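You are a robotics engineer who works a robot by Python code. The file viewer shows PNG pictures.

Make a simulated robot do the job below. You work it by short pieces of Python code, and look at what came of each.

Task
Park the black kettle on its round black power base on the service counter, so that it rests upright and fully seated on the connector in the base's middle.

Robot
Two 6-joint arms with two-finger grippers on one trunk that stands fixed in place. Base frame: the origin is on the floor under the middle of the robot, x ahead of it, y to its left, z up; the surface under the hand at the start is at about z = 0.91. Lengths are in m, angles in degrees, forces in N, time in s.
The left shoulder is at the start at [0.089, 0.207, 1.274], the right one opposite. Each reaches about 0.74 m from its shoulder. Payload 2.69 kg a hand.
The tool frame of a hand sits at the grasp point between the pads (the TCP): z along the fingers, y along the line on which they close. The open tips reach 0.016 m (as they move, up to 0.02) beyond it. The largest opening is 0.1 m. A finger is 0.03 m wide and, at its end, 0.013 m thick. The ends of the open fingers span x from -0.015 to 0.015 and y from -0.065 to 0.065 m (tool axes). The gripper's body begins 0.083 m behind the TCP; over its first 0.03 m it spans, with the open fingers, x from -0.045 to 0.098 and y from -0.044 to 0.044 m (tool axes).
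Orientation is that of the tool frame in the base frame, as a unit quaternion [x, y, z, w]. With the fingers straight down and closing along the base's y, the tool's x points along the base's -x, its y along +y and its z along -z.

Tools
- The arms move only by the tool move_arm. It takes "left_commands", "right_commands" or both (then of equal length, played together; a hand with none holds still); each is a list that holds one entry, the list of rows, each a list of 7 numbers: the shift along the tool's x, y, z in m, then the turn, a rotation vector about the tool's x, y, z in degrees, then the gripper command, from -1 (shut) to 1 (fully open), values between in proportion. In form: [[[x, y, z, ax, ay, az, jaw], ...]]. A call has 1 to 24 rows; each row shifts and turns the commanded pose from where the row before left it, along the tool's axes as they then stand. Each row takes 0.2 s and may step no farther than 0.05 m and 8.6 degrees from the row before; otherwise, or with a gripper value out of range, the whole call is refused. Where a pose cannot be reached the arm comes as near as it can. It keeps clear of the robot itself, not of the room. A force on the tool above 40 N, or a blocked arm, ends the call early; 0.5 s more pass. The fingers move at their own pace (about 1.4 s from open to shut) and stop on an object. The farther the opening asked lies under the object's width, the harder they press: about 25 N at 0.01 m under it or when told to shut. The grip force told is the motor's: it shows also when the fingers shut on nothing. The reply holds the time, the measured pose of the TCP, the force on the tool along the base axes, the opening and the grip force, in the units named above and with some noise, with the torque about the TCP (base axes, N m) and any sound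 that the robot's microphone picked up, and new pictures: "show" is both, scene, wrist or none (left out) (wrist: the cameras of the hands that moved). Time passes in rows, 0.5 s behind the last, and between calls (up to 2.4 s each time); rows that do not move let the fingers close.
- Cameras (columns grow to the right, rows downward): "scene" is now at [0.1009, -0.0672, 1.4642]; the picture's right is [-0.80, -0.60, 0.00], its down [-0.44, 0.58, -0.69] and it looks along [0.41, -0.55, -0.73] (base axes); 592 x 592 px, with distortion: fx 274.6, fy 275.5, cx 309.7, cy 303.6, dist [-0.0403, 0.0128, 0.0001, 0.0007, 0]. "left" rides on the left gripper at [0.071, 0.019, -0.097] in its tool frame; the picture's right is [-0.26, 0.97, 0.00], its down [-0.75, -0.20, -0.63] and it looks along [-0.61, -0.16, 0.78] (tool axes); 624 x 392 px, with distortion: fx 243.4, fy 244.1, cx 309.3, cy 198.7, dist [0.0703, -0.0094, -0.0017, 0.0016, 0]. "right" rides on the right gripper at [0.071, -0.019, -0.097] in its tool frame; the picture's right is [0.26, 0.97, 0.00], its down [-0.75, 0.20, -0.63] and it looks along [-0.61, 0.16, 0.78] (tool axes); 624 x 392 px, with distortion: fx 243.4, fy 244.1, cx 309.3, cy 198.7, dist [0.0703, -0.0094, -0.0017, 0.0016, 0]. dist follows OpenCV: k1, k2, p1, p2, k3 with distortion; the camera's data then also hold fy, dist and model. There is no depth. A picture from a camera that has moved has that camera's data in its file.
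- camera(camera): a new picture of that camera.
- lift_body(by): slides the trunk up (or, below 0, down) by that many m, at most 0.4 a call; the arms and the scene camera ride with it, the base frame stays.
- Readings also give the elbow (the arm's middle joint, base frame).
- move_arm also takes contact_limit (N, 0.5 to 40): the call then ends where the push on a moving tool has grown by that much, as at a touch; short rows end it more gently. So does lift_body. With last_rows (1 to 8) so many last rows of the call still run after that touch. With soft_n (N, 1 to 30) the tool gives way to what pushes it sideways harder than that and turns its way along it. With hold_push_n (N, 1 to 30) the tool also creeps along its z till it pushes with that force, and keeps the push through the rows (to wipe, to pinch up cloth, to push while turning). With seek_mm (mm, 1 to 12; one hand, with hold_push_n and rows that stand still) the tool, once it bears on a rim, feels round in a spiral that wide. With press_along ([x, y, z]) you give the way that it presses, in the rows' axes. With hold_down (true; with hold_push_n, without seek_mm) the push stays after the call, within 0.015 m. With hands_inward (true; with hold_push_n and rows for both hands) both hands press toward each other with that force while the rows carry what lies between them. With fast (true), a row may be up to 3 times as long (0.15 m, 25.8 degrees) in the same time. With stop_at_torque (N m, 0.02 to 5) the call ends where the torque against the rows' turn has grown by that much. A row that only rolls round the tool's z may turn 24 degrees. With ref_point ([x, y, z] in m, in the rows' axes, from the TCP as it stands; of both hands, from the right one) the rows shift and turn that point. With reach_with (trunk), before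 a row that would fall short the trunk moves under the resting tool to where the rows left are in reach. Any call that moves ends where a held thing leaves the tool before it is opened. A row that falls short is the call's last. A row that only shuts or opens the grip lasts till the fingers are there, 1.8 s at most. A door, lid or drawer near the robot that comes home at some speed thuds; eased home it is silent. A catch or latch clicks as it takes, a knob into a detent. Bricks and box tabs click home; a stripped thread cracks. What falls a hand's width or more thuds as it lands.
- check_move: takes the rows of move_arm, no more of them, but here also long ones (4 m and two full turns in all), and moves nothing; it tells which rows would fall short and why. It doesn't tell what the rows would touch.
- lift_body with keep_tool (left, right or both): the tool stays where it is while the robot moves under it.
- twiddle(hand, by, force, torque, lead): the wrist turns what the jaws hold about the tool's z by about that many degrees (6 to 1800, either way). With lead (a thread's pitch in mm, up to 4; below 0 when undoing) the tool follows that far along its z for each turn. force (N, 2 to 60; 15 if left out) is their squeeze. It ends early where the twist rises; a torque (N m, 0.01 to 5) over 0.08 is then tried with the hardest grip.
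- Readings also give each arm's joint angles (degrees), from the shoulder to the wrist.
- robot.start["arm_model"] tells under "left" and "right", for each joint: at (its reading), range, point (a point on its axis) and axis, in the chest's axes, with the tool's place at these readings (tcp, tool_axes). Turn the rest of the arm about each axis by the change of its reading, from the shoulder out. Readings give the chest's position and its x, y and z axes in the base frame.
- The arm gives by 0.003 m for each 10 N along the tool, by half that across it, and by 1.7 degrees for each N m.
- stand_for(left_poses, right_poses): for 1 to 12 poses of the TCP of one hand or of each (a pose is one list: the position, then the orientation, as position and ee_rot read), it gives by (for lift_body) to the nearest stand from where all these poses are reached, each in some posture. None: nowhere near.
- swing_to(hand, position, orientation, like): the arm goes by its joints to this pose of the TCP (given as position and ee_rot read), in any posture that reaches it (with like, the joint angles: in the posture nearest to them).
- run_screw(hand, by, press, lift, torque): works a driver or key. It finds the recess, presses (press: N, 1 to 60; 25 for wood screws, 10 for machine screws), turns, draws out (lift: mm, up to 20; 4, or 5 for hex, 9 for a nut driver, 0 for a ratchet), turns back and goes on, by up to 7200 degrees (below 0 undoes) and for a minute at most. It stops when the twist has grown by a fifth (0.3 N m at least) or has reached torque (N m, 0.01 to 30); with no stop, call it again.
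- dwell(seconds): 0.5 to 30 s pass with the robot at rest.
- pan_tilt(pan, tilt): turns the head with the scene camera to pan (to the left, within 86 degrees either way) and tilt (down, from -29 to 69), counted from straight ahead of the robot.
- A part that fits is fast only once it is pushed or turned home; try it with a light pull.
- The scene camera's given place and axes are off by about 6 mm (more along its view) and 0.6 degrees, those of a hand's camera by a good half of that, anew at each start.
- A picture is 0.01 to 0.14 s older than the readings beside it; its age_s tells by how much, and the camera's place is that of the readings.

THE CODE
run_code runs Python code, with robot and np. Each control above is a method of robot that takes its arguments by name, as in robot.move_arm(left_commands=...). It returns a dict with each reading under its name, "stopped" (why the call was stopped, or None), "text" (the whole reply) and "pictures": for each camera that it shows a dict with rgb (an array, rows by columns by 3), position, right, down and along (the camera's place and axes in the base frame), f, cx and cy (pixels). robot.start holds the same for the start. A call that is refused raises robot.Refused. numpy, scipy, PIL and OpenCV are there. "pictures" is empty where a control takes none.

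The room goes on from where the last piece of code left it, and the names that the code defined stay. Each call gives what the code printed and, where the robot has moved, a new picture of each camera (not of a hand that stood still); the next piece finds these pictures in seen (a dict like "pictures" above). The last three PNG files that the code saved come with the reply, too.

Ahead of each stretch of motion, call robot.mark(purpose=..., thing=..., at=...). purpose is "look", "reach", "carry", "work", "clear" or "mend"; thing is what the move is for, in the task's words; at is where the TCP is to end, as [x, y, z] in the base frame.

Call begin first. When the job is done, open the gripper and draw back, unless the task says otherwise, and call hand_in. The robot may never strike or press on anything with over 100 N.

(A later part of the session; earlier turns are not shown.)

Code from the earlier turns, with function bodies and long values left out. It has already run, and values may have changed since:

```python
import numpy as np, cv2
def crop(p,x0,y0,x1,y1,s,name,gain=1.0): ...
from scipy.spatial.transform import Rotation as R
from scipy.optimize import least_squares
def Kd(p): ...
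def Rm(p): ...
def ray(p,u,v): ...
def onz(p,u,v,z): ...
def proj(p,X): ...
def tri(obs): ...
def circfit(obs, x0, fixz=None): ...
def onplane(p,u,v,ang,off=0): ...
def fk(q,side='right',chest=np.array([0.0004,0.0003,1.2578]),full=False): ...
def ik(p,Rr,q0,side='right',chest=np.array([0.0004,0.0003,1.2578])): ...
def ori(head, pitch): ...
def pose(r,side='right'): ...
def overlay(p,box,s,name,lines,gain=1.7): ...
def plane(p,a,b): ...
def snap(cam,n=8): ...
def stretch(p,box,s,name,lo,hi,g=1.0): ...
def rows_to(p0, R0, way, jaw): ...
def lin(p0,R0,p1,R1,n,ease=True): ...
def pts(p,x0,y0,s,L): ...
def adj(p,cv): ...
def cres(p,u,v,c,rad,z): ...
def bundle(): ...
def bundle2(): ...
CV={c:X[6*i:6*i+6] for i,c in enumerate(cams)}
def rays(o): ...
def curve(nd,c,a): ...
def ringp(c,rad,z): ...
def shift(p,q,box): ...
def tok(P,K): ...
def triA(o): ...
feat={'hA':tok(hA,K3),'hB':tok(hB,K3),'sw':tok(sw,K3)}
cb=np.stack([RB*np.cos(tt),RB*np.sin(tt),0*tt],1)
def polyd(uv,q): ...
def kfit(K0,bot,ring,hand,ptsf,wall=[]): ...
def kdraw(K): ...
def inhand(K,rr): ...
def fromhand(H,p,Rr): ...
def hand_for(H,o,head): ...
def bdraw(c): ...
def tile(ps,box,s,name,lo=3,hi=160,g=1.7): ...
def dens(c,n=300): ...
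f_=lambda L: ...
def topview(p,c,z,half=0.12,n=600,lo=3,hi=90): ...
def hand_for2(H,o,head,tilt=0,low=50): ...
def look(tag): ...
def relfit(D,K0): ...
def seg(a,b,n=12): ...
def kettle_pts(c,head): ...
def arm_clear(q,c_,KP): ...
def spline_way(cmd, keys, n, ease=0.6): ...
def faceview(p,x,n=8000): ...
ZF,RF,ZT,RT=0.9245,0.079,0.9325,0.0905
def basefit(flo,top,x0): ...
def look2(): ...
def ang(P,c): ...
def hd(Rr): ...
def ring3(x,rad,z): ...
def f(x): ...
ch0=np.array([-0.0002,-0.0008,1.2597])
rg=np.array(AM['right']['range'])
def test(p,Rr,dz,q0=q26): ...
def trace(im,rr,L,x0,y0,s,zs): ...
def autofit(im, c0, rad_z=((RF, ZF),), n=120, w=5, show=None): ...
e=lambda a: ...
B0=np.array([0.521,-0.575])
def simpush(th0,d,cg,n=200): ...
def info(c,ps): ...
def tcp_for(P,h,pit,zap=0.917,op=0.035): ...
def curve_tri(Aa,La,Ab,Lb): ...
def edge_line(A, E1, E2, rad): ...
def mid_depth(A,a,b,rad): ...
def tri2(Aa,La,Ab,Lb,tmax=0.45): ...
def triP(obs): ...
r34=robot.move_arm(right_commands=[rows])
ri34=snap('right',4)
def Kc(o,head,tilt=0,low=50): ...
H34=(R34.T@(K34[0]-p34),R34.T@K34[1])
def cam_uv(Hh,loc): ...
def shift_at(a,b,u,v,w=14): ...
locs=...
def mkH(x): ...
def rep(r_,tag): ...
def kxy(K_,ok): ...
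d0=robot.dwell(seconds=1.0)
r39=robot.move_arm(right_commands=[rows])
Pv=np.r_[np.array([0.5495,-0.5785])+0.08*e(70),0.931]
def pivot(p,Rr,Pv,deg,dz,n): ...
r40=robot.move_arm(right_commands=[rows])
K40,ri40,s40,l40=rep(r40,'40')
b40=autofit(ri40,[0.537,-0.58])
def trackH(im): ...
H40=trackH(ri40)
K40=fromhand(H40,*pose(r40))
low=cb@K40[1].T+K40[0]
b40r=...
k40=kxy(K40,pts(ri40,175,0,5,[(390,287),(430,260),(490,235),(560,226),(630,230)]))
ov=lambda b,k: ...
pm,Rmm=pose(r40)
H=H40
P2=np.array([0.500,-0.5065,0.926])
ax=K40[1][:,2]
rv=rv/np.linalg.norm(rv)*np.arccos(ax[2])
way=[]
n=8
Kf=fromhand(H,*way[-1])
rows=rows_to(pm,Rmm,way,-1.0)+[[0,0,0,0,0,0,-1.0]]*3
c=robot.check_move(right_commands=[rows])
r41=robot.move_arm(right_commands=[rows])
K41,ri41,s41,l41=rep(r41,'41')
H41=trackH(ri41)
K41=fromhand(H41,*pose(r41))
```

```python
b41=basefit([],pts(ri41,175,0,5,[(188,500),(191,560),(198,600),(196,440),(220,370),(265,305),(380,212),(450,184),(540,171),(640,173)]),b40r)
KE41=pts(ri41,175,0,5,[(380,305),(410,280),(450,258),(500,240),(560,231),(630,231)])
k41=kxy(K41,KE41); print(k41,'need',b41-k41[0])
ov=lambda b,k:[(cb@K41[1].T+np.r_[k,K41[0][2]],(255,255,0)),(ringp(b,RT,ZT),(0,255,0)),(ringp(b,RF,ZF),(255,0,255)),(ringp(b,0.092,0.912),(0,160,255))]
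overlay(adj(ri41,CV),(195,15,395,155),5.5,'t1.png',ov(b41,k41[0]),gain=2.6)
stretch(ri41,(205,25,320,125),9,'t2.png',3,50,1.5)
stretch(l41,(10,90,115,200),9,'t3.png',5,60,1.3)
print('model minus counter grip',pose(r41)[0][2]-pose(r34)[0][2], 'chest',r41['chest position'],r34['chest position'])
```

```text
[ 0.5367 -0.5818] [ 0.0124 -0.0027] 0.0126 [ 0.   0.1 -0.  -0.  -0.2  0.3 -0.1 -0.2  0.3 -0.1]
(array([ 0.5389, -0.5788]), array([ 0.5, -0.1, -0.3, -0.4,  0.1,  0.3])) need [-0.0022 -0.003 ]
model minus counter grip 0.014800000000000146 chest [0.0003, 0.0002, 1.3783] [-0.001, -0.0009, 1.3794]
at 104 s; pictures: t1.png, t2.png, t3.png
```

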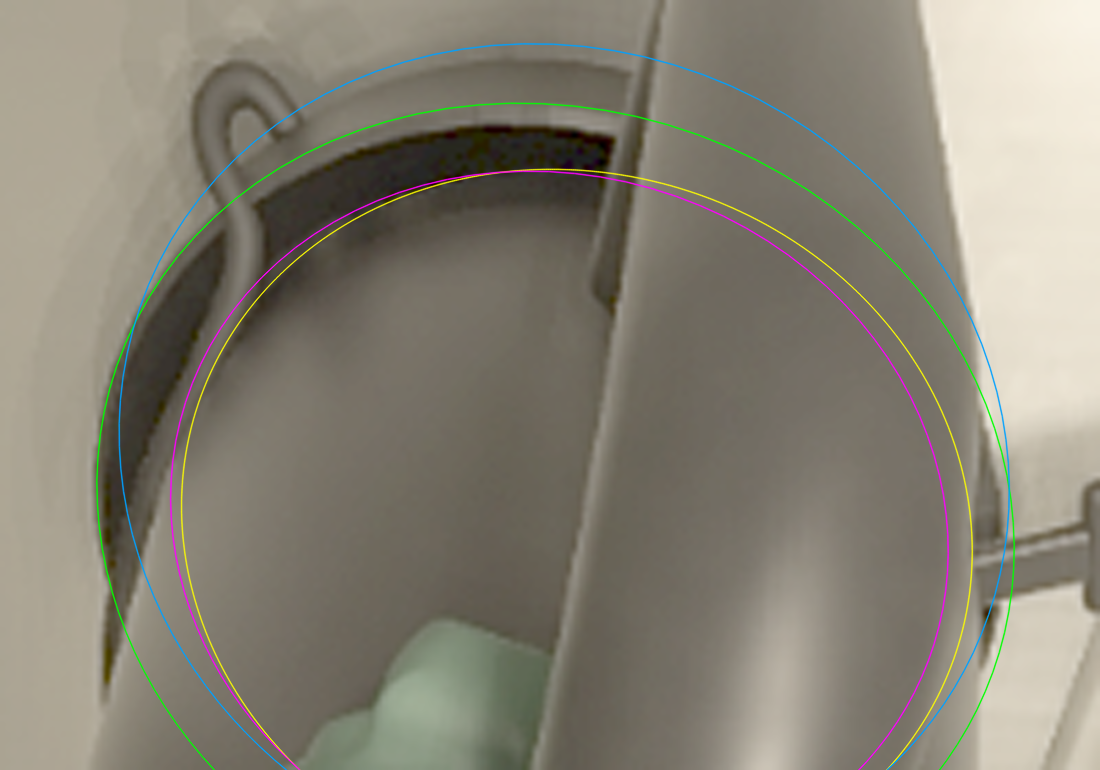

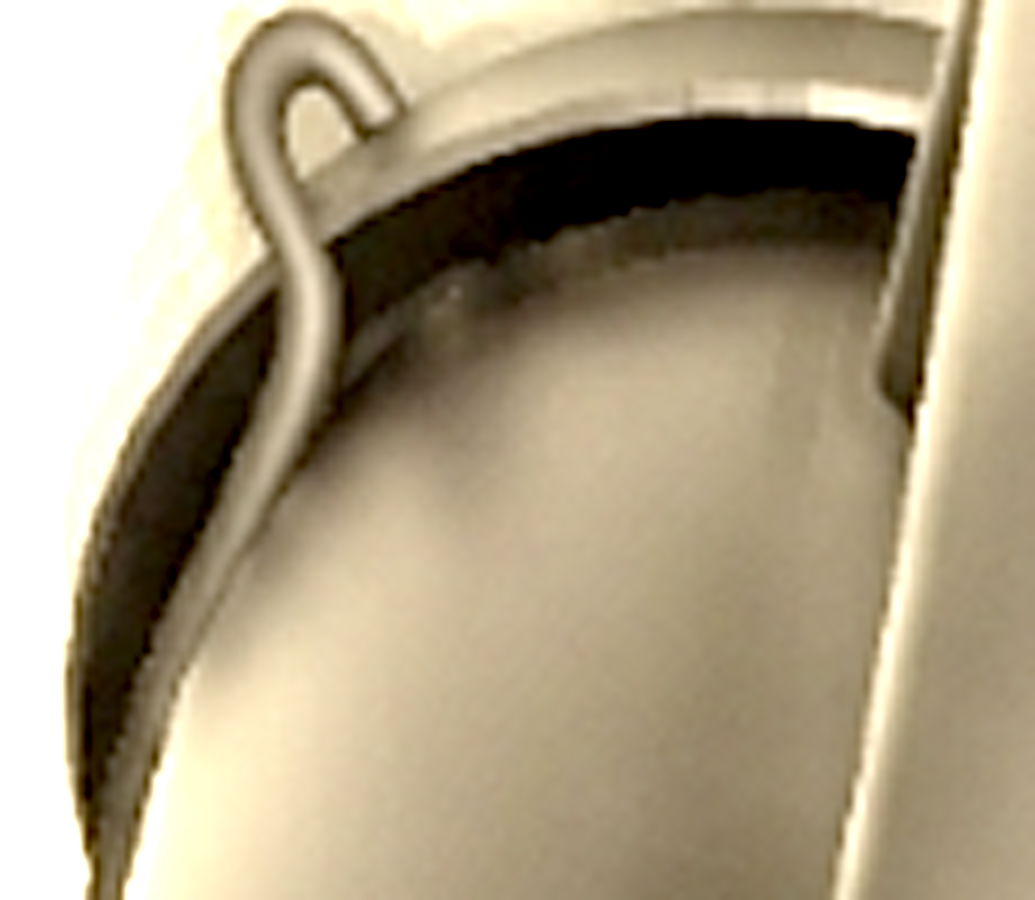

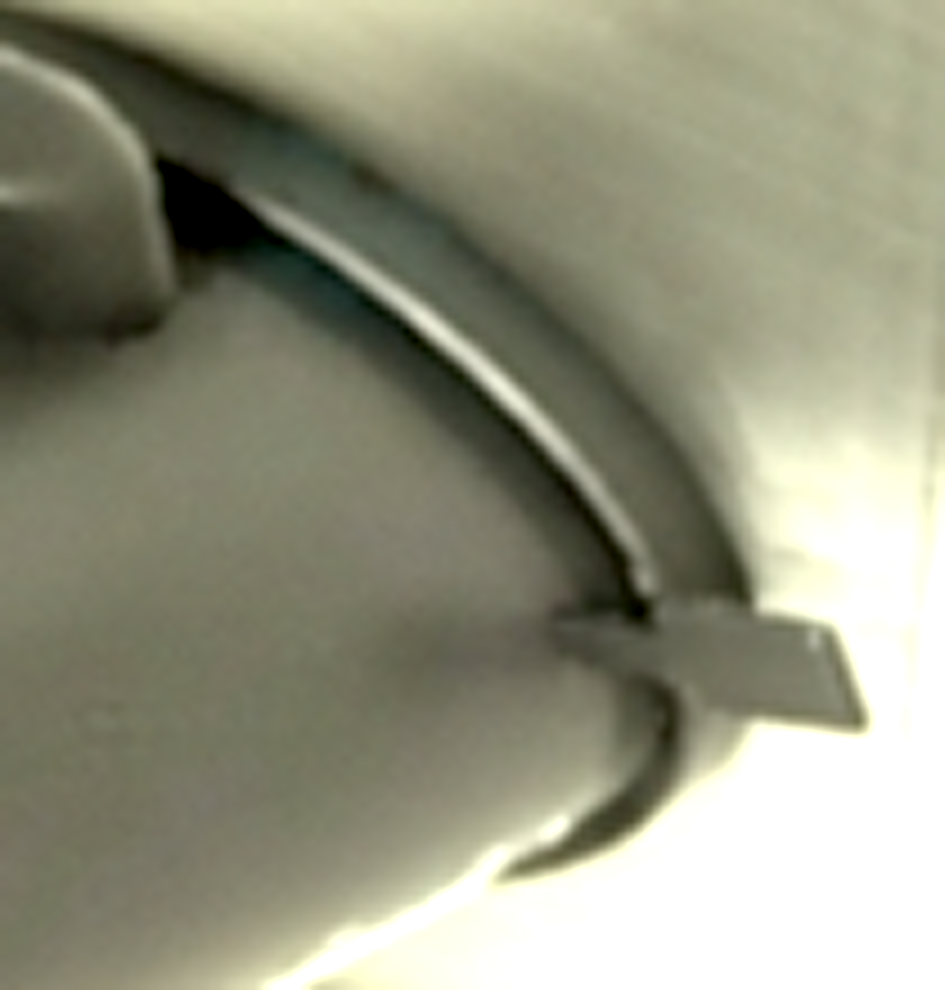

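```python
pm,Rmm=pose(r41); H=H41; P3=np.array([0.493,-0.520,0.927]); rv=np.radians(0.6)*np.r_[e(-50+90),0]
print('tips to',R.from_rotvec(rv).apply([0,0,1]))
way=[]; n=4
for s_ in np.arange(1,n+1)/n:
    sl=3*s_**2-2*s_**3
    M=R.from_euler('z',-2.2*sl,degrees=True).as_matrix()@R.from_rotvec(rv*sl**2).as_matrix()
    way.append((P3+M@(pm-P3)+np.r_[0.0012*sl*e(305),0.0],M@Rmm))
Kf=fromhand(H,*way[-1]); print(Kf[0],Kf[1][:,2])
rows=rows_to(pm,Rmm,way,-1.0)+[[0,0,0,0,0,0,-1.0]]*3
r42=robot.move_arm(right_commands=[rows]); print([l for l in r42['text'].split('\n') if 'right_mean' in l or 'sound' in l or 'heard' in l])
K42,ri42,s42,l42=rep(r42,'42'); H42=trackH(ri42); K42=fromhand(H42,*pose(r42)); print(K42[0],K42[1][:,2])
def cop(r_,K_):
    F=np.array(r_['right_mean force']); T=np.array(r_['right_torque']); p_=pose(r_)[0]; rc=0.053*e(hd(pose(r_)[1])[0]+1)
    C=F+[0,0,8.8]; Tc=T-[-8.8*rc[1],8.8*rc[0],0]; z=-0.16
    w=p_[:2]+[(z*C[0]-Tc[1])/C[2],(Tc[0]+z*C[1])/C[2]]-K_[0][:2]; print('C',C.round(1),'cop r %.3f th %.0f'%(np.linalg.norm(w),np.degrees(np.arctan2(w[1],w[0]))))
cop(r41,K41); cop(r42,K42)
stretch(ri42,(205,25,320,125),9,'t2.png',3,50,1.5)
```

```text
tips to [ 0.0067 -0.008   0.9999]
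[ 0.5386 -0.5809  0.9266] [ 0.0013 -0.0022  1.    ]
['right_mean force: [1.27, 1.97, 2.37]']
None [0.495, -0.5119, 1.091] [-59.3  78.9] [2.0, 2.3, 2.9] [0.04, -0.04, 0.23] 0.0104
kettle [ 0.5366 -0.5788  0.9269] axis [ 0.007 -0.005  1.   ] low [ 0.6041 -0.6211  0.9262]
{'sw': ([1.0, 0.75], 0.87), 'knob': ([1.75, 2.25], 0.99), 'hA': ([0.0, 0.5], 0.61), 'hB': ([-0.5, -0.25], 0.73)} [-0.53 -0.7  -1.06] [-0.0003 -0.0003  0.0002]
[ 0.5387 -0.5793  0.9276] [-0.0008  0.0004  1.    ]
C [ 1.8 -1.1 11.4] cop r 0.071 th 131
C [ 1.3  2.  11.2] cop r 0.037 th 169
at 106 s; pictures: scene, b.png, c.png, t2.png
```

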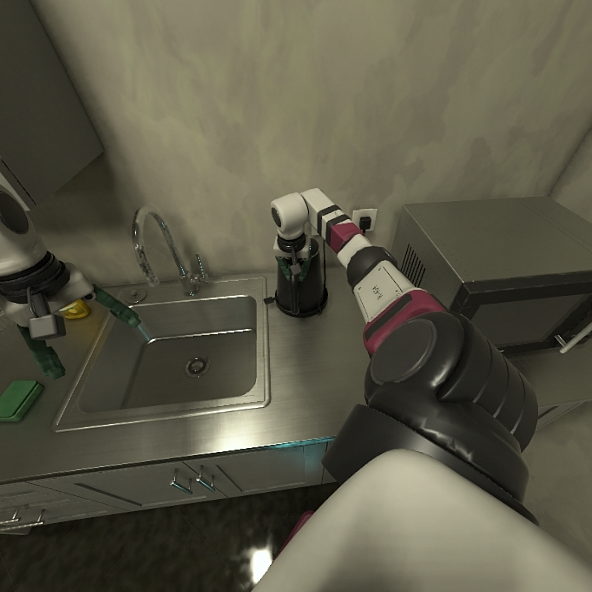

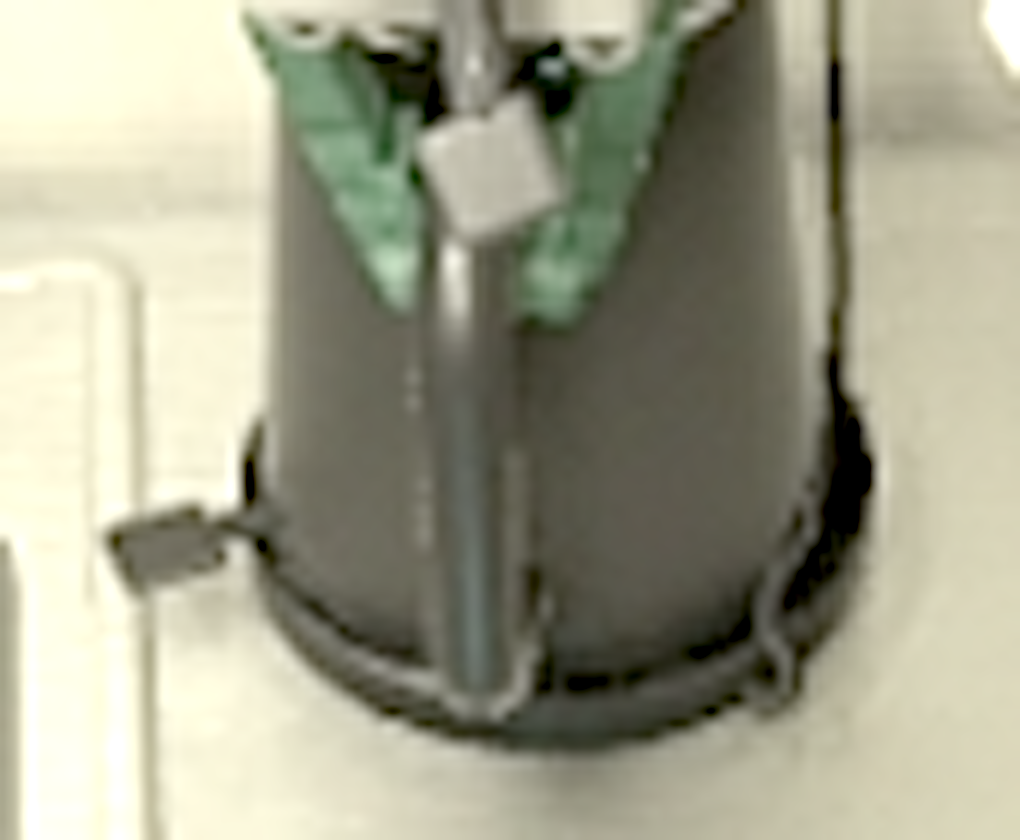

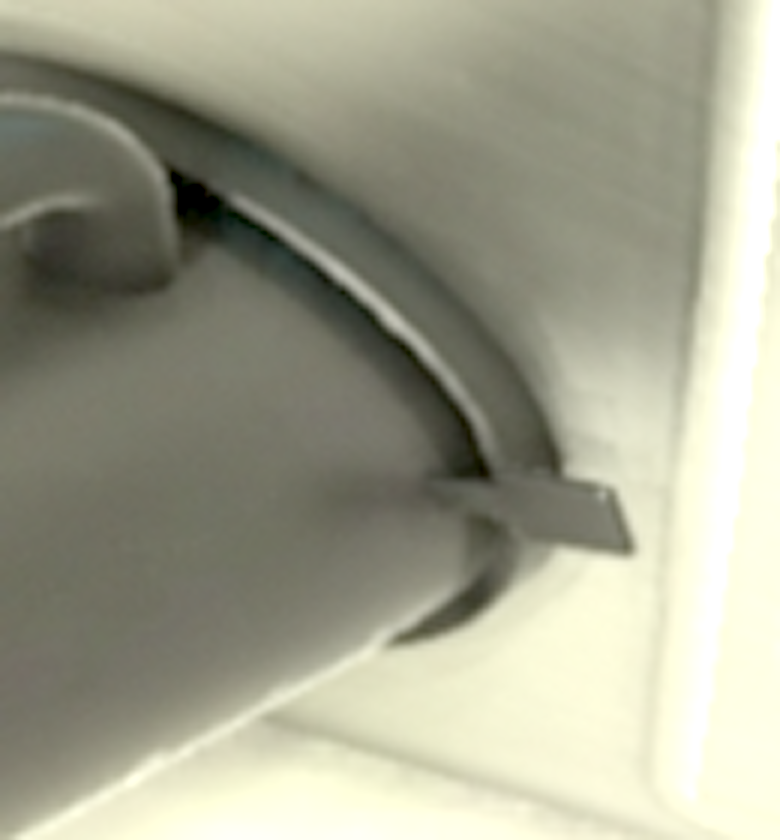

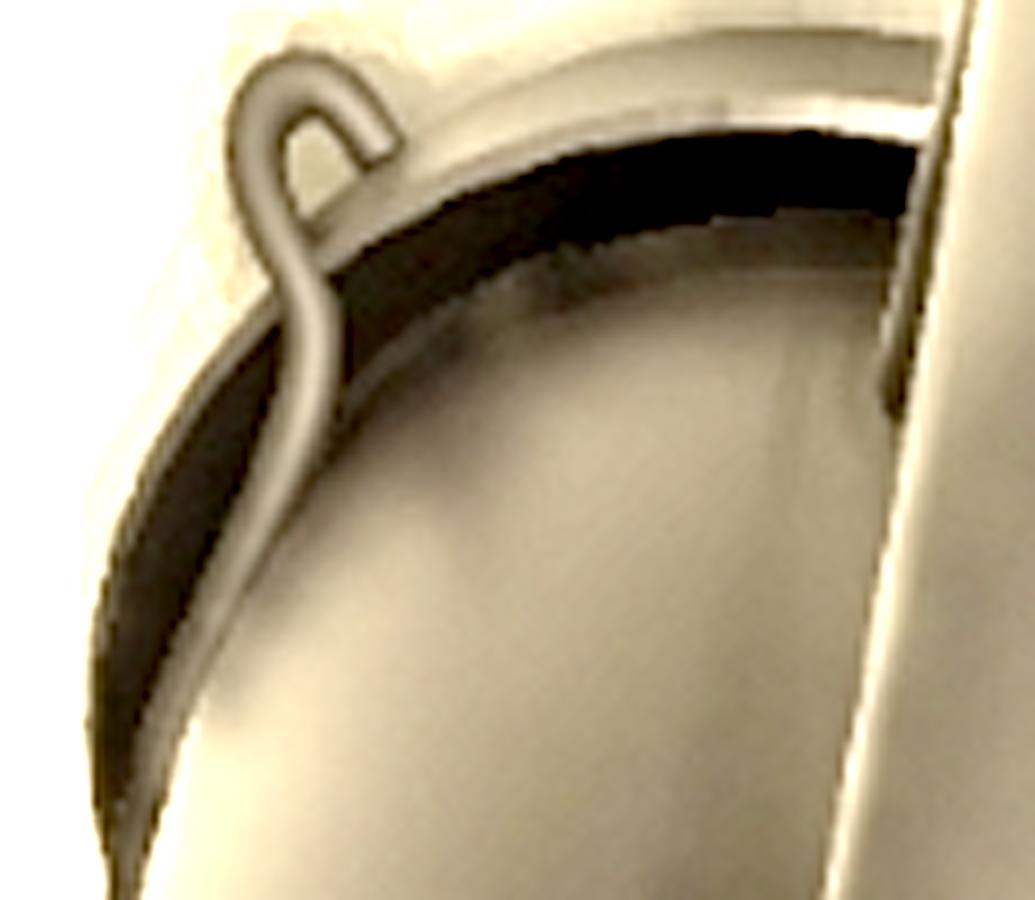

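```python
pm,Rmm=pose(r42); hdg=hd(Rmm)[0]
OUT=np.array([0.385,-0.49,1.215])
robot.mark(purpose='clear',thing='black kettle',at=[float(v) for v in OUT])
bk=Rmm.T@np.r_[-0.001*e(hdg),0.0008]
rows=[[0,0,0,0,0,0,-0.6],[*map(float,bk),0,0,0,-0.3],[*map(float,bk),0,0,0,0.0],[0,0,0,0,0,0,0.0]]
r43=robot.move_arm(right_commands=[rows]); print([l for l in r43['text'].split('\n') if 'right_mean' in l or 'sound' in l or 'heard' in l])
_,ri43,s43,l43=rep(r43,'43')
for nm,a_,b_,uvs in[('left',l42,l43,[(97,166),(20,115),(78,178),(60,120)]),('scene',s42,s43,[(269,301),(322,285),(318,311),(285,312)])]:
    print(nm,[shift_at(a_,b_,*uv,w=7)[0].tolist() for uv in uvs])
```

```text
[]
None [0.4942, -0.5124, 1.0861] [-59.5  79.6] [0.2, 0.4, 0.5] [0.02, 0.01, 0.0] 0.0497
kettle [ 0.5347 -0.5777  0.9211] axis [ 0.013 -0.015  1.   ] low [ 0.5863 -0.6383  0.9195]
left [[0.0, -0.25], [-1.0, -0.25], [0.25, -0.5], [1.25, 1.0]]
scene [[0.25, 0.0], [0.0, -1.0], [0.75, -0.25], [0.25, 0.0]]
at 109 s; pictures: scene, right, a.png, b.png, c.png
```

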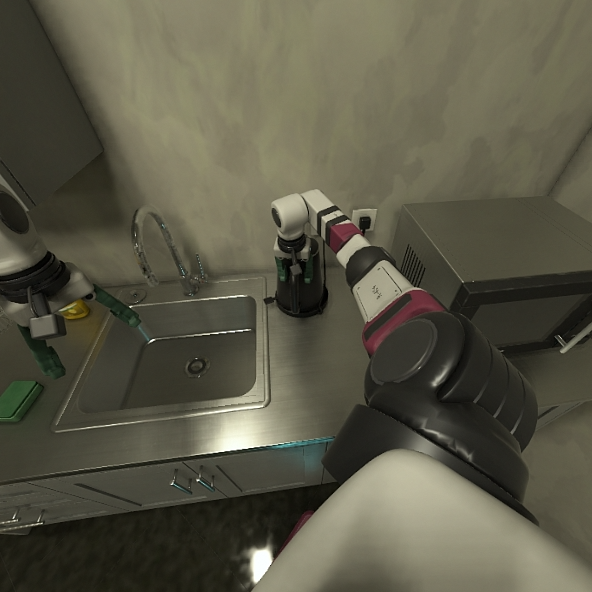

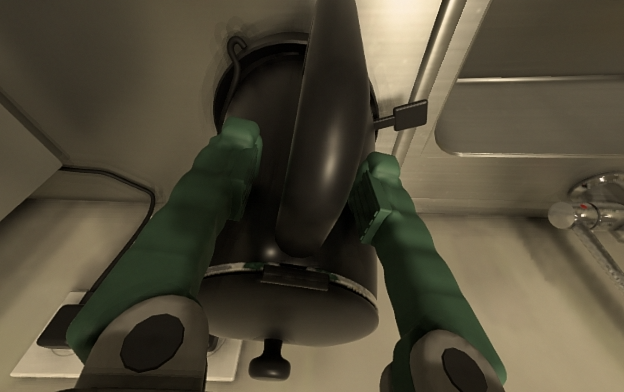

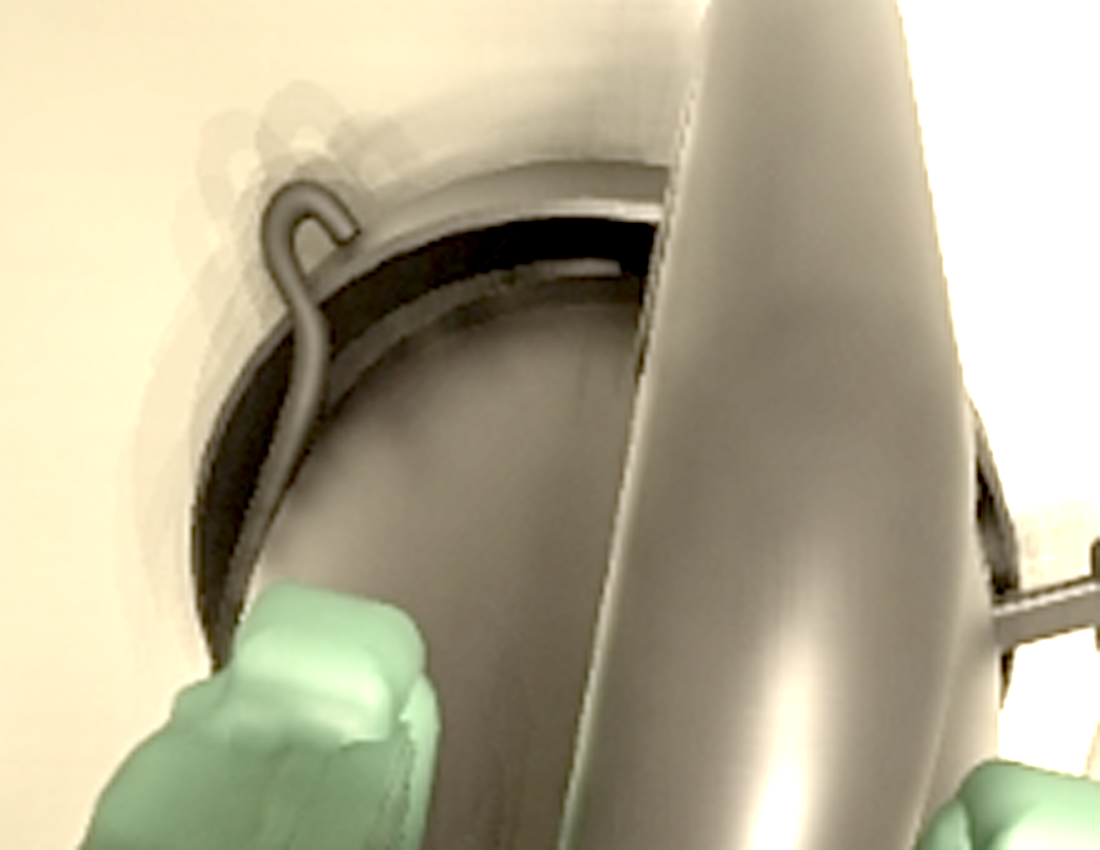

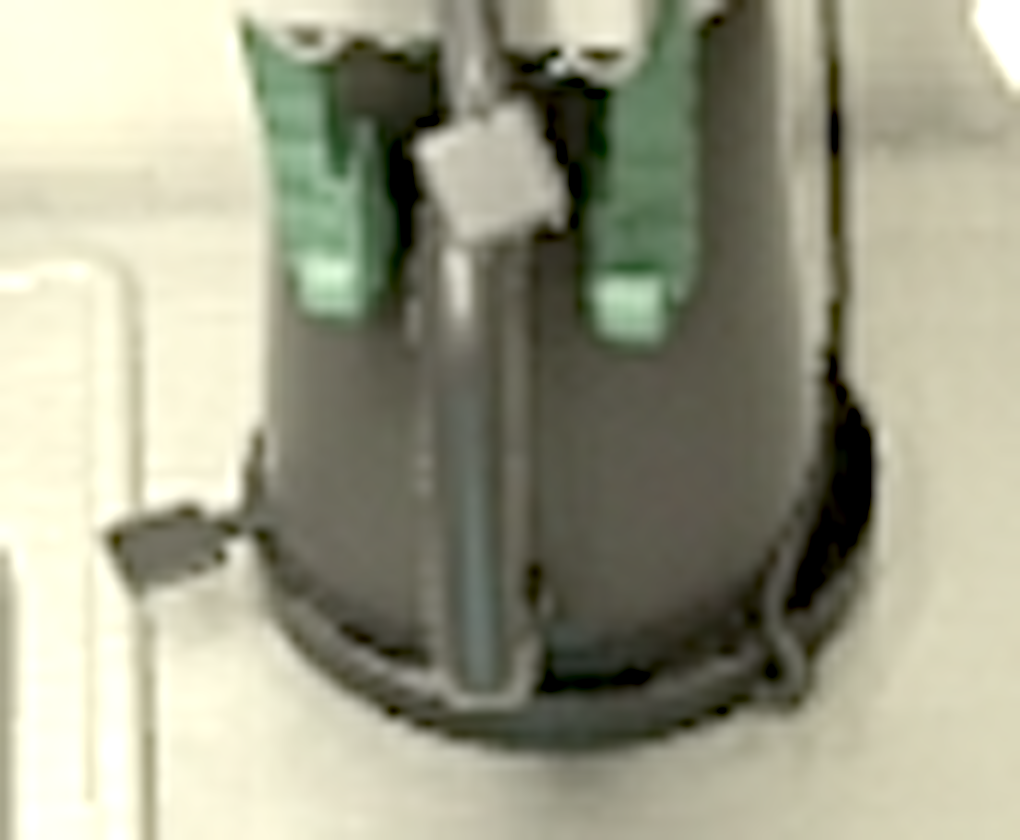

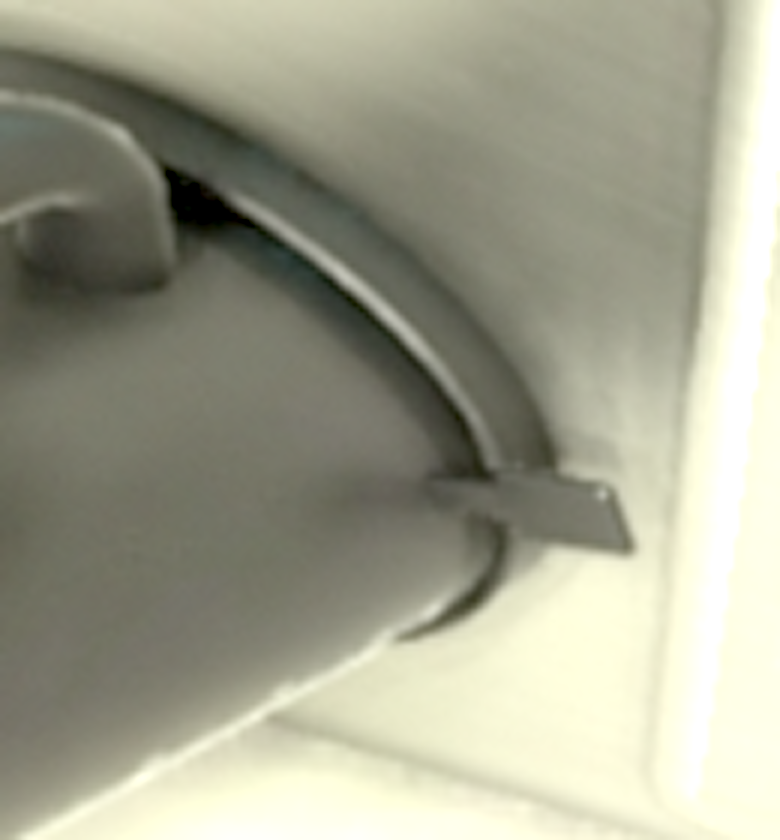

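```python
stretch(ri43,(205,30,320,130),9,'t2.png',3,55,1.5)
b43=basefit(pts(ri43,175,0,5,[(345,350),(400,306),(460,277),(530,262),(600,259)]),pts(ri43,175,0,5,[(191,540),(196,600),(208,650),(203,465),(235,390),(275,330),(390,243),(460,212),(550,199),(640,201),(1018,560)]),b41)
K43=(np.array([0.5387,-0.5793,0.9255]),K42[1]); 
k43=kxy(K43,pts(ri43,175,0,5,[(335,398),(370,358),(420,322),(480,294),(540,279),(610,277)])); print(k43,'need',b43-k43[0])
b42=basefit([],pts(ri42,205,25,9,[(87,700),(92,800),(100,600),(150,470),(230,340),(420,165),(520,125),(650,100),(800,97),(900,103)]),b41)
k42=kxy(K43,pts(ri42,205,25,9,[(355,410),(430,335),(520,272),(620,235),(720,216),(850,210)])); print(k42,'need 42',b42-k42[0])
ov=lambda b,k:[(cb@K43[1].T+np.r_[k,K43[0][2]],(255,255,0)),(ringp(b,RT,ZT),(0,255,0)),(ringp(b,RF,ZF),(255,0,255))]
overlay(adj(ri43,CV),(195,20,395,160),5.5,'t1.png',ov(b43,k43[0]),gain=2.6)
```

```text
[ 0.5342 -0.5836] [ 0.0098 -0.0045] 0.0108 [-0.6 -0.8 -0.9 -0.3 -0.   0.   0.2  0.3  0.3  0.8  0.5  0.6 -0.2  0.3
  0.1  2. ]
(array([ 0.538 , -0.5836]), array([ 0.4, -0.1, -0.2, -0.3, -0.2,  0.5])) need [-0.0039 -0.    ]
[ 0.5359 -0.5809] [ 0.0115 -0.0018] 0.0116 [-0.1  0.   0.   0.7  0.4 -1.5 -1.1 -0.2  0.7  0.5]
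(array([ 0.5379, -0.5798]), array([ 0.5,  0. , -0.6, -0.2,  0.2,  0.3])) need 42 [-0.002  -0.0011]
at 109 s; pictures: t2.png, t1.png
```

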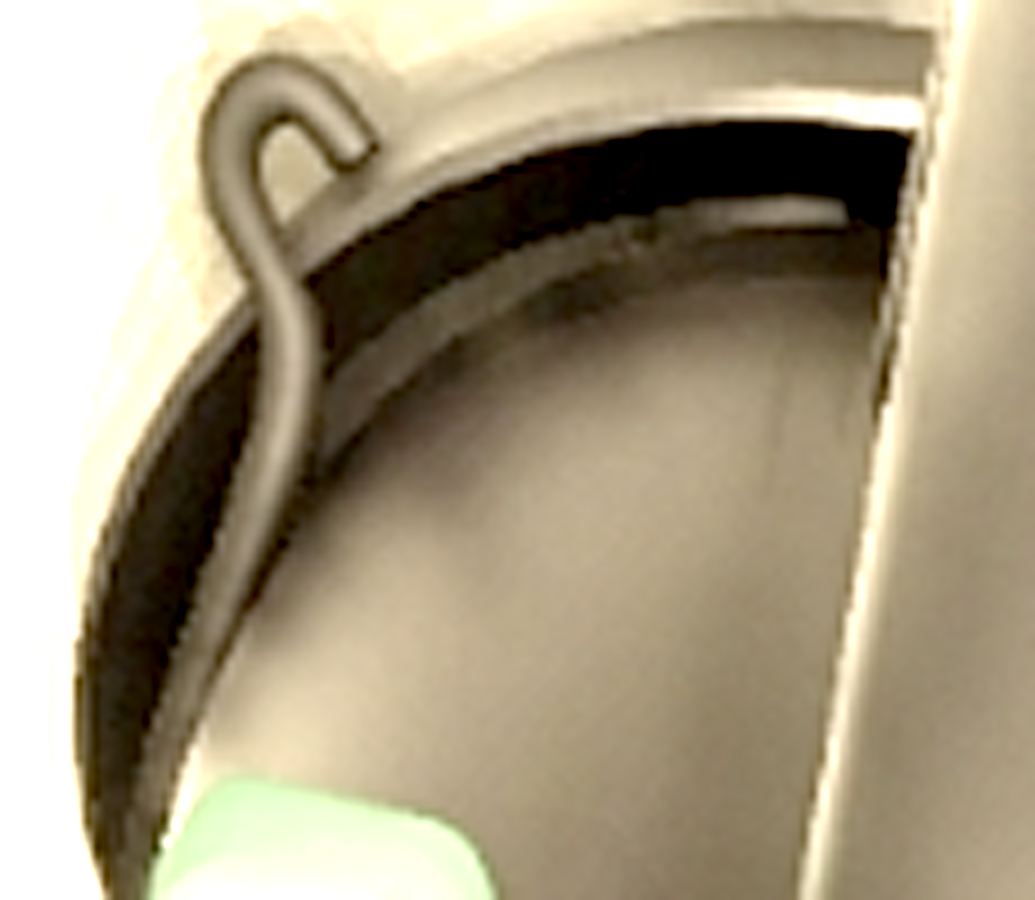

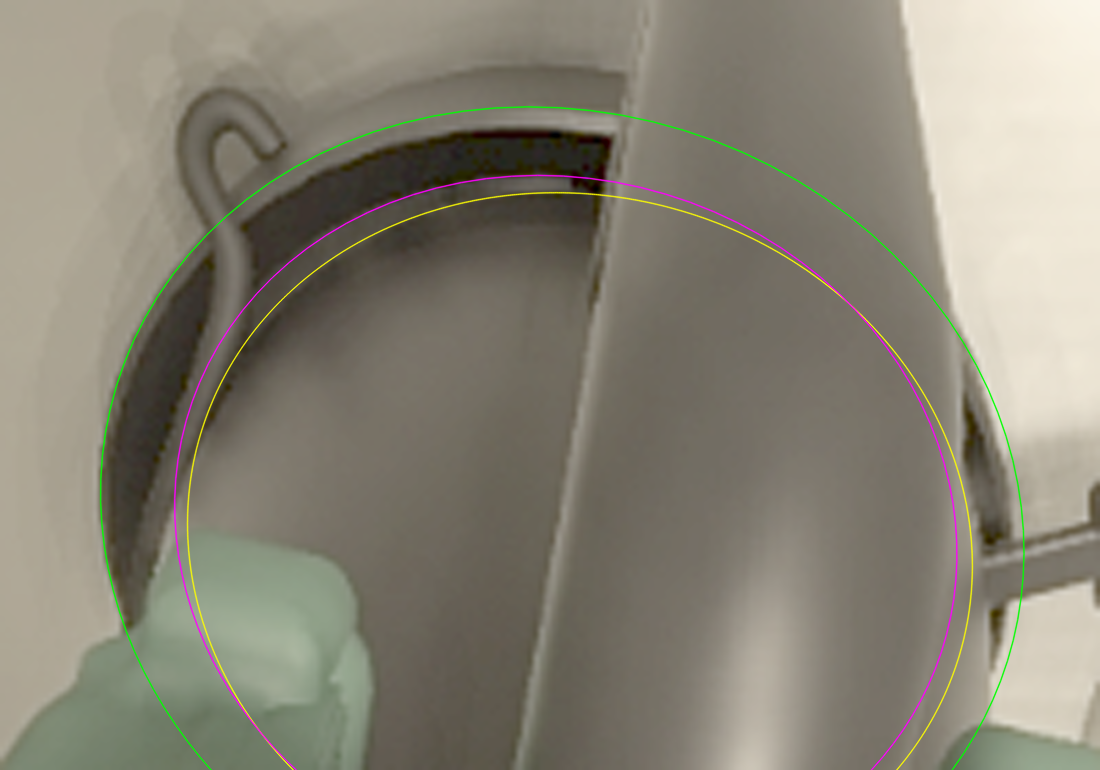

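```python
d1=robot.dwell(seconds=8); print(d1['right_position'],d1['right_mean force'])
ri44=snap('right'); ri44['cam']='right'
def subshift(a,b,box):
    x0,y0,x1,y1=box; g=lambda p:cv2.GaussianBlur(np.log(p['rgbf'].mean(2)+5).astype(np.float32),(0,0),0.7)
    M=np.array([[1,0,x0],[0,1,y0]],np.float32); cc,M=cv2.findTransformECC(g(a)[y0:y1,x0:x1].copy(),g(b),M,cv2.MOTION_TRANSLATION,(3,200,1e-6),None,1); return (M[:,2]-[x0,y0]).round(2),round(cc,3)
for nm,box in[('lever',(380,92,435,140)),('knob',(243,340,298,388)),('hairpin',(222,30,256,60)),('rim',(258,28,302,48)),('plug',(30,295,66,360)),('faucet',(545,180,620,240))]:
    print(nm,subshift(ri43,ri44,box))
stretch(ri44,(205,30,320,130),9,'t2.png',3,55,1.5)
```

```text
[0.4942, -0.5125, 1.086] [0.07, -0.08, -0.02]
lever (array([ 0.22, -0.07]), 0.999)
knob (array([0.09, 0.41]), 0.999)
hairpin (array([-0.04, -0.2 ]), 0.999)
rim (array([-0.05, -0.23]), 0.999)
plug (array([-0.16,  0.17]), 1.0)
faucet (array([ 0.39, -0.01]), 0.988)
at 117 s; pictures: scene, t2.png
```

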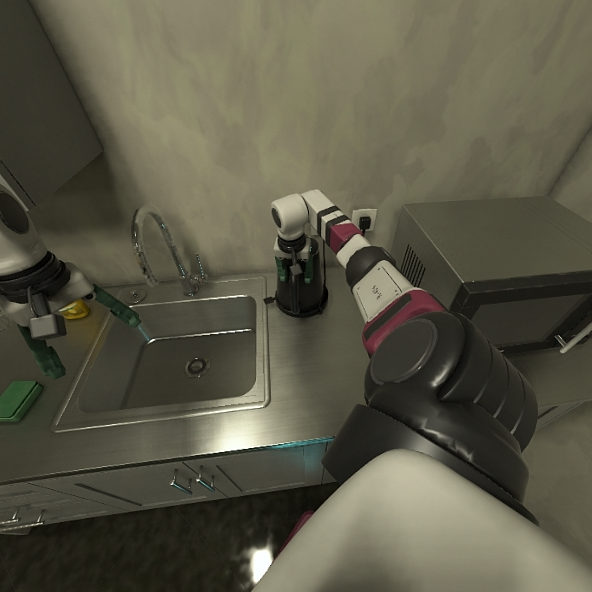

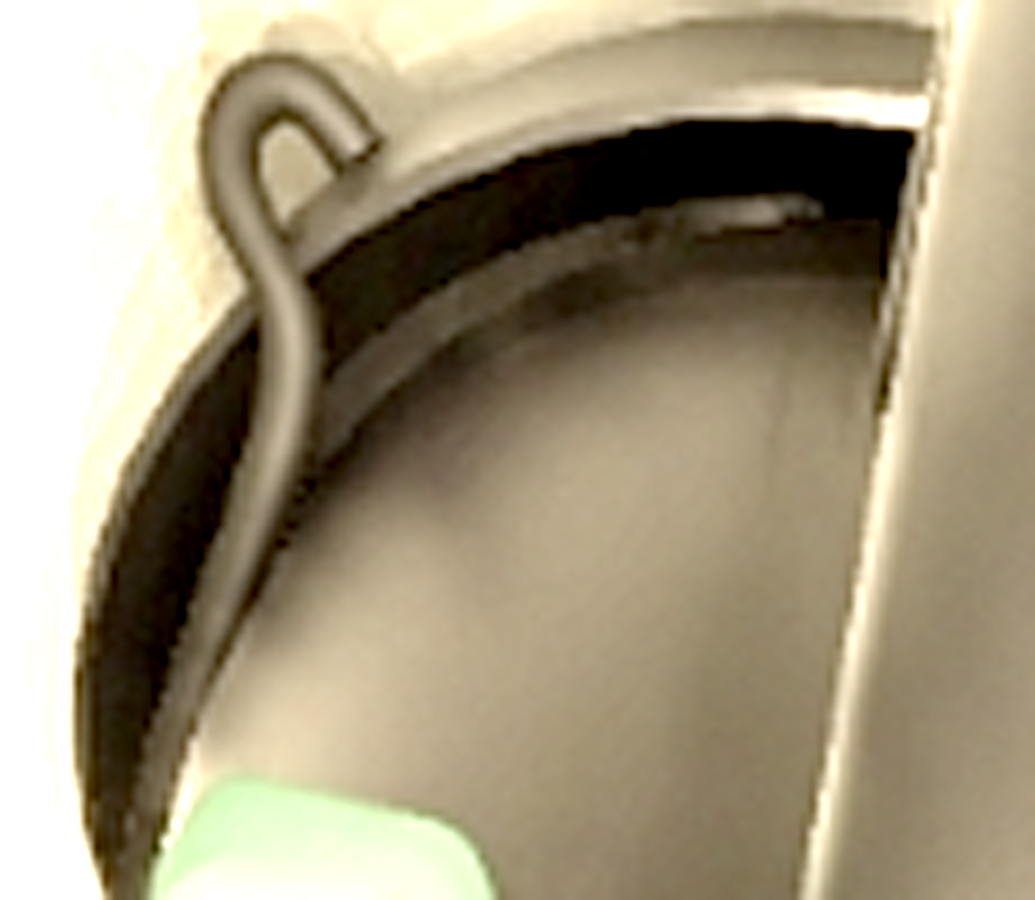

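```python
def warp_track(a,b,u,v,w,guess):
    g=lambda p:cv2.GaussianBlur(np.log(p['rgbf'].mean(2)+5).astype(np.float32),(0,0),0.6)
    T_=g(a)[v-w[1]:v+w[1]+1,u-w[0]:u+w[0]+1].copy(); M=np.array([[1,0,u-w[0]+guess[0]],[0,1,v-w[1]+guess[1]]],np.float32)
    cc,M=cv2.findTransformECC(T_,g(b),M,cv2.MOTION_AFFINE,(3,300,1e-6),None,1); return M@[w[0],w[1],1],cc
A42,A44=adj(ri42,CV),adj(ri44,CV)
F={'sw':((410,111),(20,18),(1,5)),'knob':((268,350),(24,20),(2,13)),'hinge':((295,268),(36,14),(-1,10))}
L3={'sw':feat['sw'],'knob':np.array([0,0,0.222]),'hinge':0.5*(feat['hA']+feat['hB'])}
obs={}
for k,(uv,w,gs) in F.items():
    n_,cc=warp_track(ri42,ri44,*uv,w,gs); X3=K42[0]+K42[1]@L3[k]
    # put the 3D point on the ray through the template's middle
    r_=ray(A42,*uv); o_=np.array(A42['position']); X3=o_+r_*((X3-o_)@r_); obs[k]=(X3,n_); print(k,n_.round(2),round(cc,3),'if unmoved',proj(A44,X3)[0].round(2))
for k,uv,w,gs,z in[('sink',(500,80),(40,14),(0,2),0.912),('faucet',(575,208),(34,22),(12,3),0.95),('hairpin',(239,42),(14,14),(-3,6),0.922)]:
    try:
        n_,cc=warp_track(ri42,ri44,*uv,w,gs); print(k,n_.round(2),round(cc,3),'if unmoved',proj(A44,onz(A42,*uv,z))[0].round(2))
    except Exception as ex: print(k,'fail')
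def f(x):
    M=R.from_rotvec(x[3:]).as_matrix(); out=[]
    for X3,n_ in obs.values(): out+=list((proj(A44,K42[0]+x[:3]+M@(X3-K42[0]))[0]-n_)/0.3)
    out+=list((K42[0][:2]+x[:2]-[0.538,-0.5836]-(K42[0][:2]-k42[0]))/0.001)+[x[2]/0.002]
    return out
s_=least_squares(f,np.zeros(6),x_scale=[.001]*3+[.01]*3); print('moved',s_.x[:3].round(4),'turned',np.degrees(s_.x[3:]).round(2),s_.fun.round(1))
```

```text
sw [411.51 114.41] 0.993 if unmoved [413.75 113.81]
knob [269.6  361.29] 0.997 if unmoved [270.85 362.4 ]
hinge [295.16 278.19] 0.687 if unmoved [299.05 278.15]
sink [499.28  82.72] 0.993 if unmoved [505.19  81.83]
faucet [581.22 211.18] 0.971 if unmoved [583.19 211.2 ]
hairpin [236.19  47.21] 0.995 if unmoved [240.35  45.94]
moved [ 0.0008 -0.0026 -0.0008] turned [-0.06  0.    0.67] [-0.4 -0.  -0.   0.1  0.  -0.   0.7  1.3 -0.4]
at 117 s; pictures: none, as the robot has not moved
```

```python
pm,Rmm=pose(d1); hdg=hd(Rmm)[0]
keys=[(pm+np.r_[-0.007*e(hdg),0.05],ori(hdg,81)),(pm+np.r_[-0.025*e(hdg),0.09],ori(hdg+2,82)),(np.array([0.375,-0.485,1.205]),ori(-42,80))]
way=spline_way((pm,Rmm),keys,11)
KP2=kettle_pts([0.538,-0.582],-59)+[0,0,0.014]; q=np.array(d1['right_joint angles'])
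for P,Rr in way:
    q,er=ik(P,Rr,q,chest=ch0+[0,0,0.12]); m=np.minimum(q-rg[:,0],rg[:,1]-q); m[2]=99; print(P.round(3),'e%.2f m%.0f j%d'%(er,m.min(),m.argmin()+1),arm_clear(q,ch0+[0,0,.12],KP2).round(3))
rows=rows_to(pm,Rmm,way,0.0); c=robot.check_move(right_commands=[rows]); print(c['text'])
if c['text'].startswith('every row'):
    robot.mark(purpose='clear',thing='black kettle',at=[0.375,-0.485,1.205])
    r45=robot.move_arm(right_commands=[rows]); print(r45['stopped'],r45['right_position'],r45['right_force'])
    ri45,s45,l45=snap('right'),snap('scene'),snap('left'); ri45['cam'],s45['cam'],l45['cam']='right','scene','left'
    stretch(s45,(250,200,350,330),8,'b.png',3,130,1.7); stretch(l45,(0,80,130,260),5,'c.png',3,100,1.7)
```

```text
[ 0.494 -0.512  1.098] e0.00 m22 j6 [ 0.24   0.189  0.139  0.014 -0.028  0.067]
[ 0.493 -0.51   1.116] e0.00 m19 j6 [ 0.244  0.197  0.154  0.032 -0.028  0.084]
[ 0.49  -0.506  1.137] e0.00 m16 j6 [ 0.249  0.206  0.174  0.054 -0.009  0.105]
[ 0.486 -0.497  1.163] e0.00 m11 j6 [0.255 0.218 0.2   0.081 0.018 0.132]
[ 0.479 -0.49   1.179] e0.00 m8 j6 [0.261 0.228 0.217 0.098 0.037 0.151]
[ 0.467 -0.488  1.188] e0.00 m7 j6 [0.271 0.24  0.229 0.11  0.049 0.165]
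[ 0.449 -0.487  1.195] e0.00 m6 j6 [0.287 0.255 0.243 0.122 0.063 0.179]
[ 0.429 -0.486  1.201] e0.00 m8 j6 [0.309 0.274 0.256 0.134 0.077 0.194]
[ 0.408 -0.485  1.204] e0.00 m12 j6 [0.337 0.298 0.269 0.146 0.09  0.209]
[ 0.389 -0.485  1.205] e0.00 m17 j6 [0.368 0.323 0.279 0.156 0.102 0.222]
[ 0.375 -0.485  1.205] e0.00 m23 j6 [0.395 0.346 0.286 0.163 0.112 0.232]
every row is in reach
None [0.3754, -0.4836, 1.2045] [-0.2, -0.3, 0.4]
at 120 s; pictures: scene, right, b.png, c.png
```

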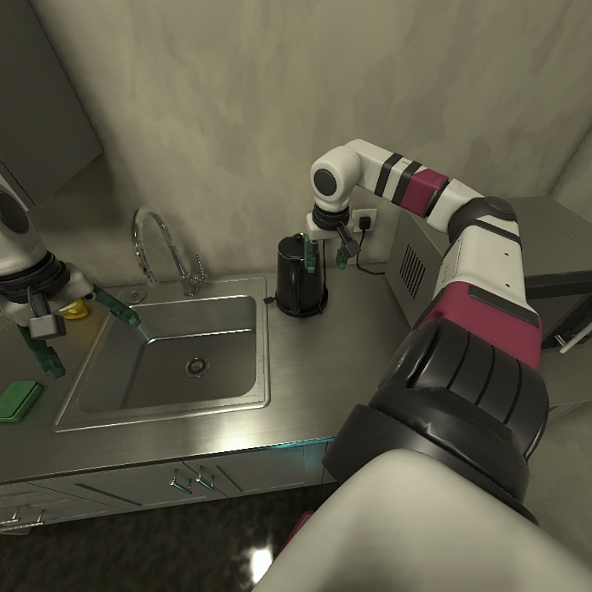

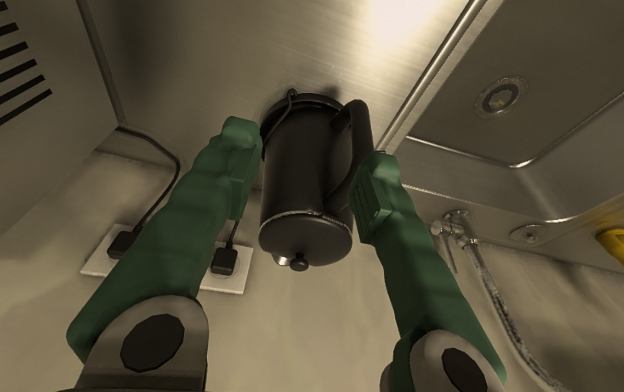

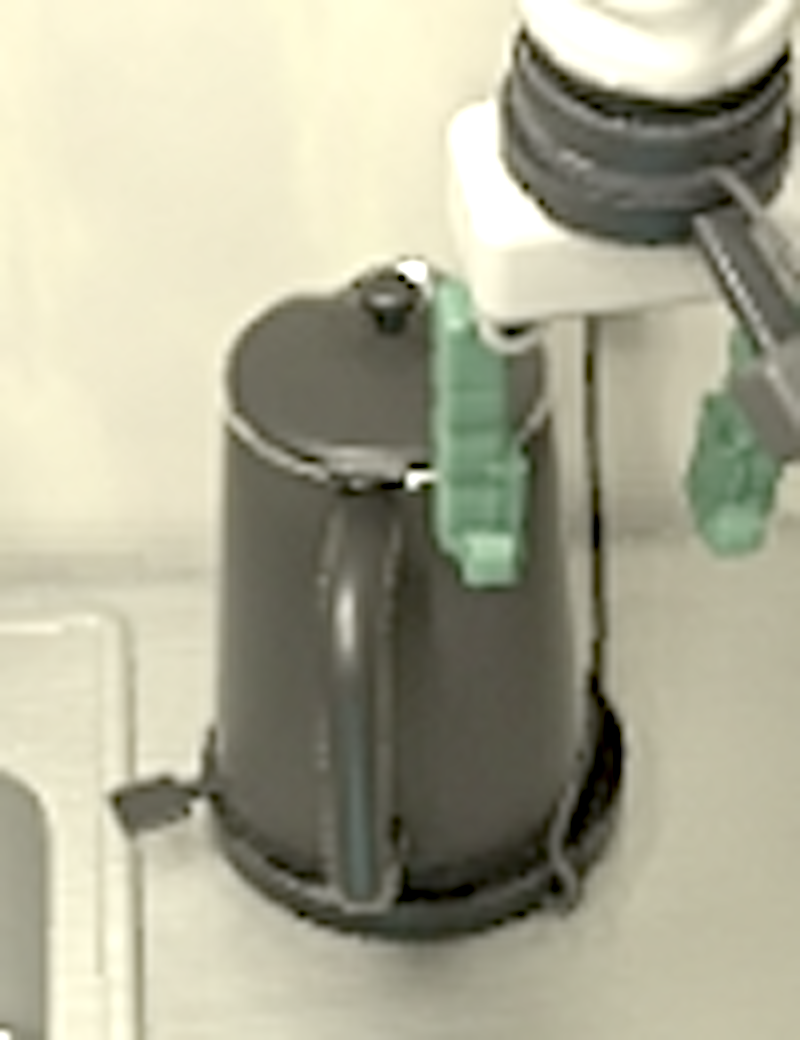

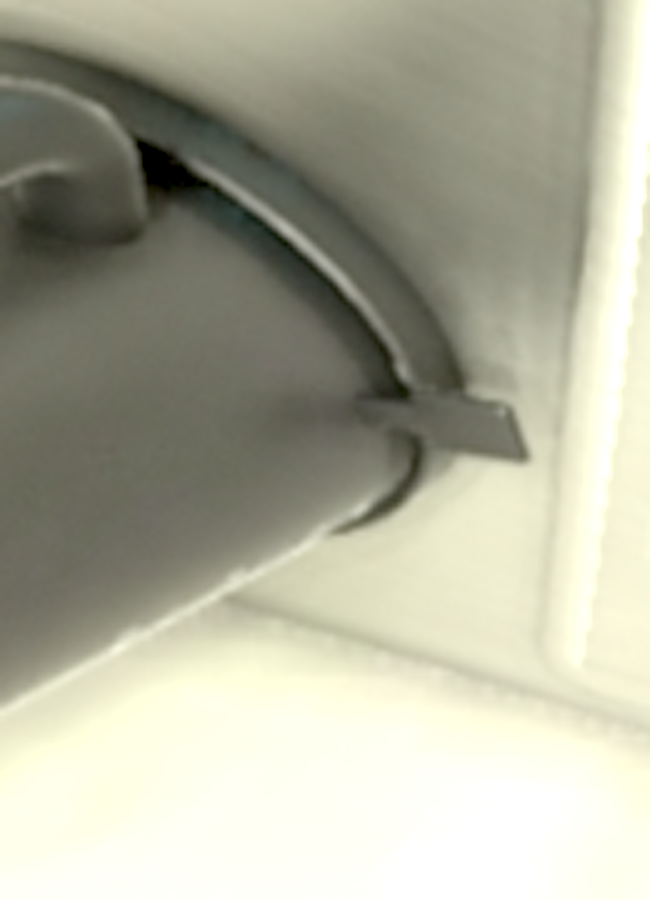

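```python
A45,S45=adj(ri45,CV),adj(s45,CV)
Kf=(np.array([0.538,-0.583,0.926]),R.from_euler('z',-58+180,degrees=True).as_matrix())
L_=kdraw(Kf)+[(ringp(b43,RT,ZT),(0,255,0))]
overlay(A45,(245,75,385,285),5,'t1.png',L_,gain=2.3)
overlay(S45,(255,222,340,325),10,'t2.png',L_,gain=2.2)
stretch(ri45,(250,80,370,160),9,'t3.png',3,70,1.6)
_,u,v=pts(ri43,205,30,9,[(362,157)])[0]; w=onz(adj(ri43,CV),u,v,0.92)[:2]-b43
print('base moved from its first place',np.linalg.norm(b43-B0).round(3),'cord exit',np.degrees(np.arctan2(w[1],w[0])).round(0))
```

```text
base moved from its first place 0.016 cord exit 164.0
at 120 s; pictures: t1.png, t2.png, t3.png
```

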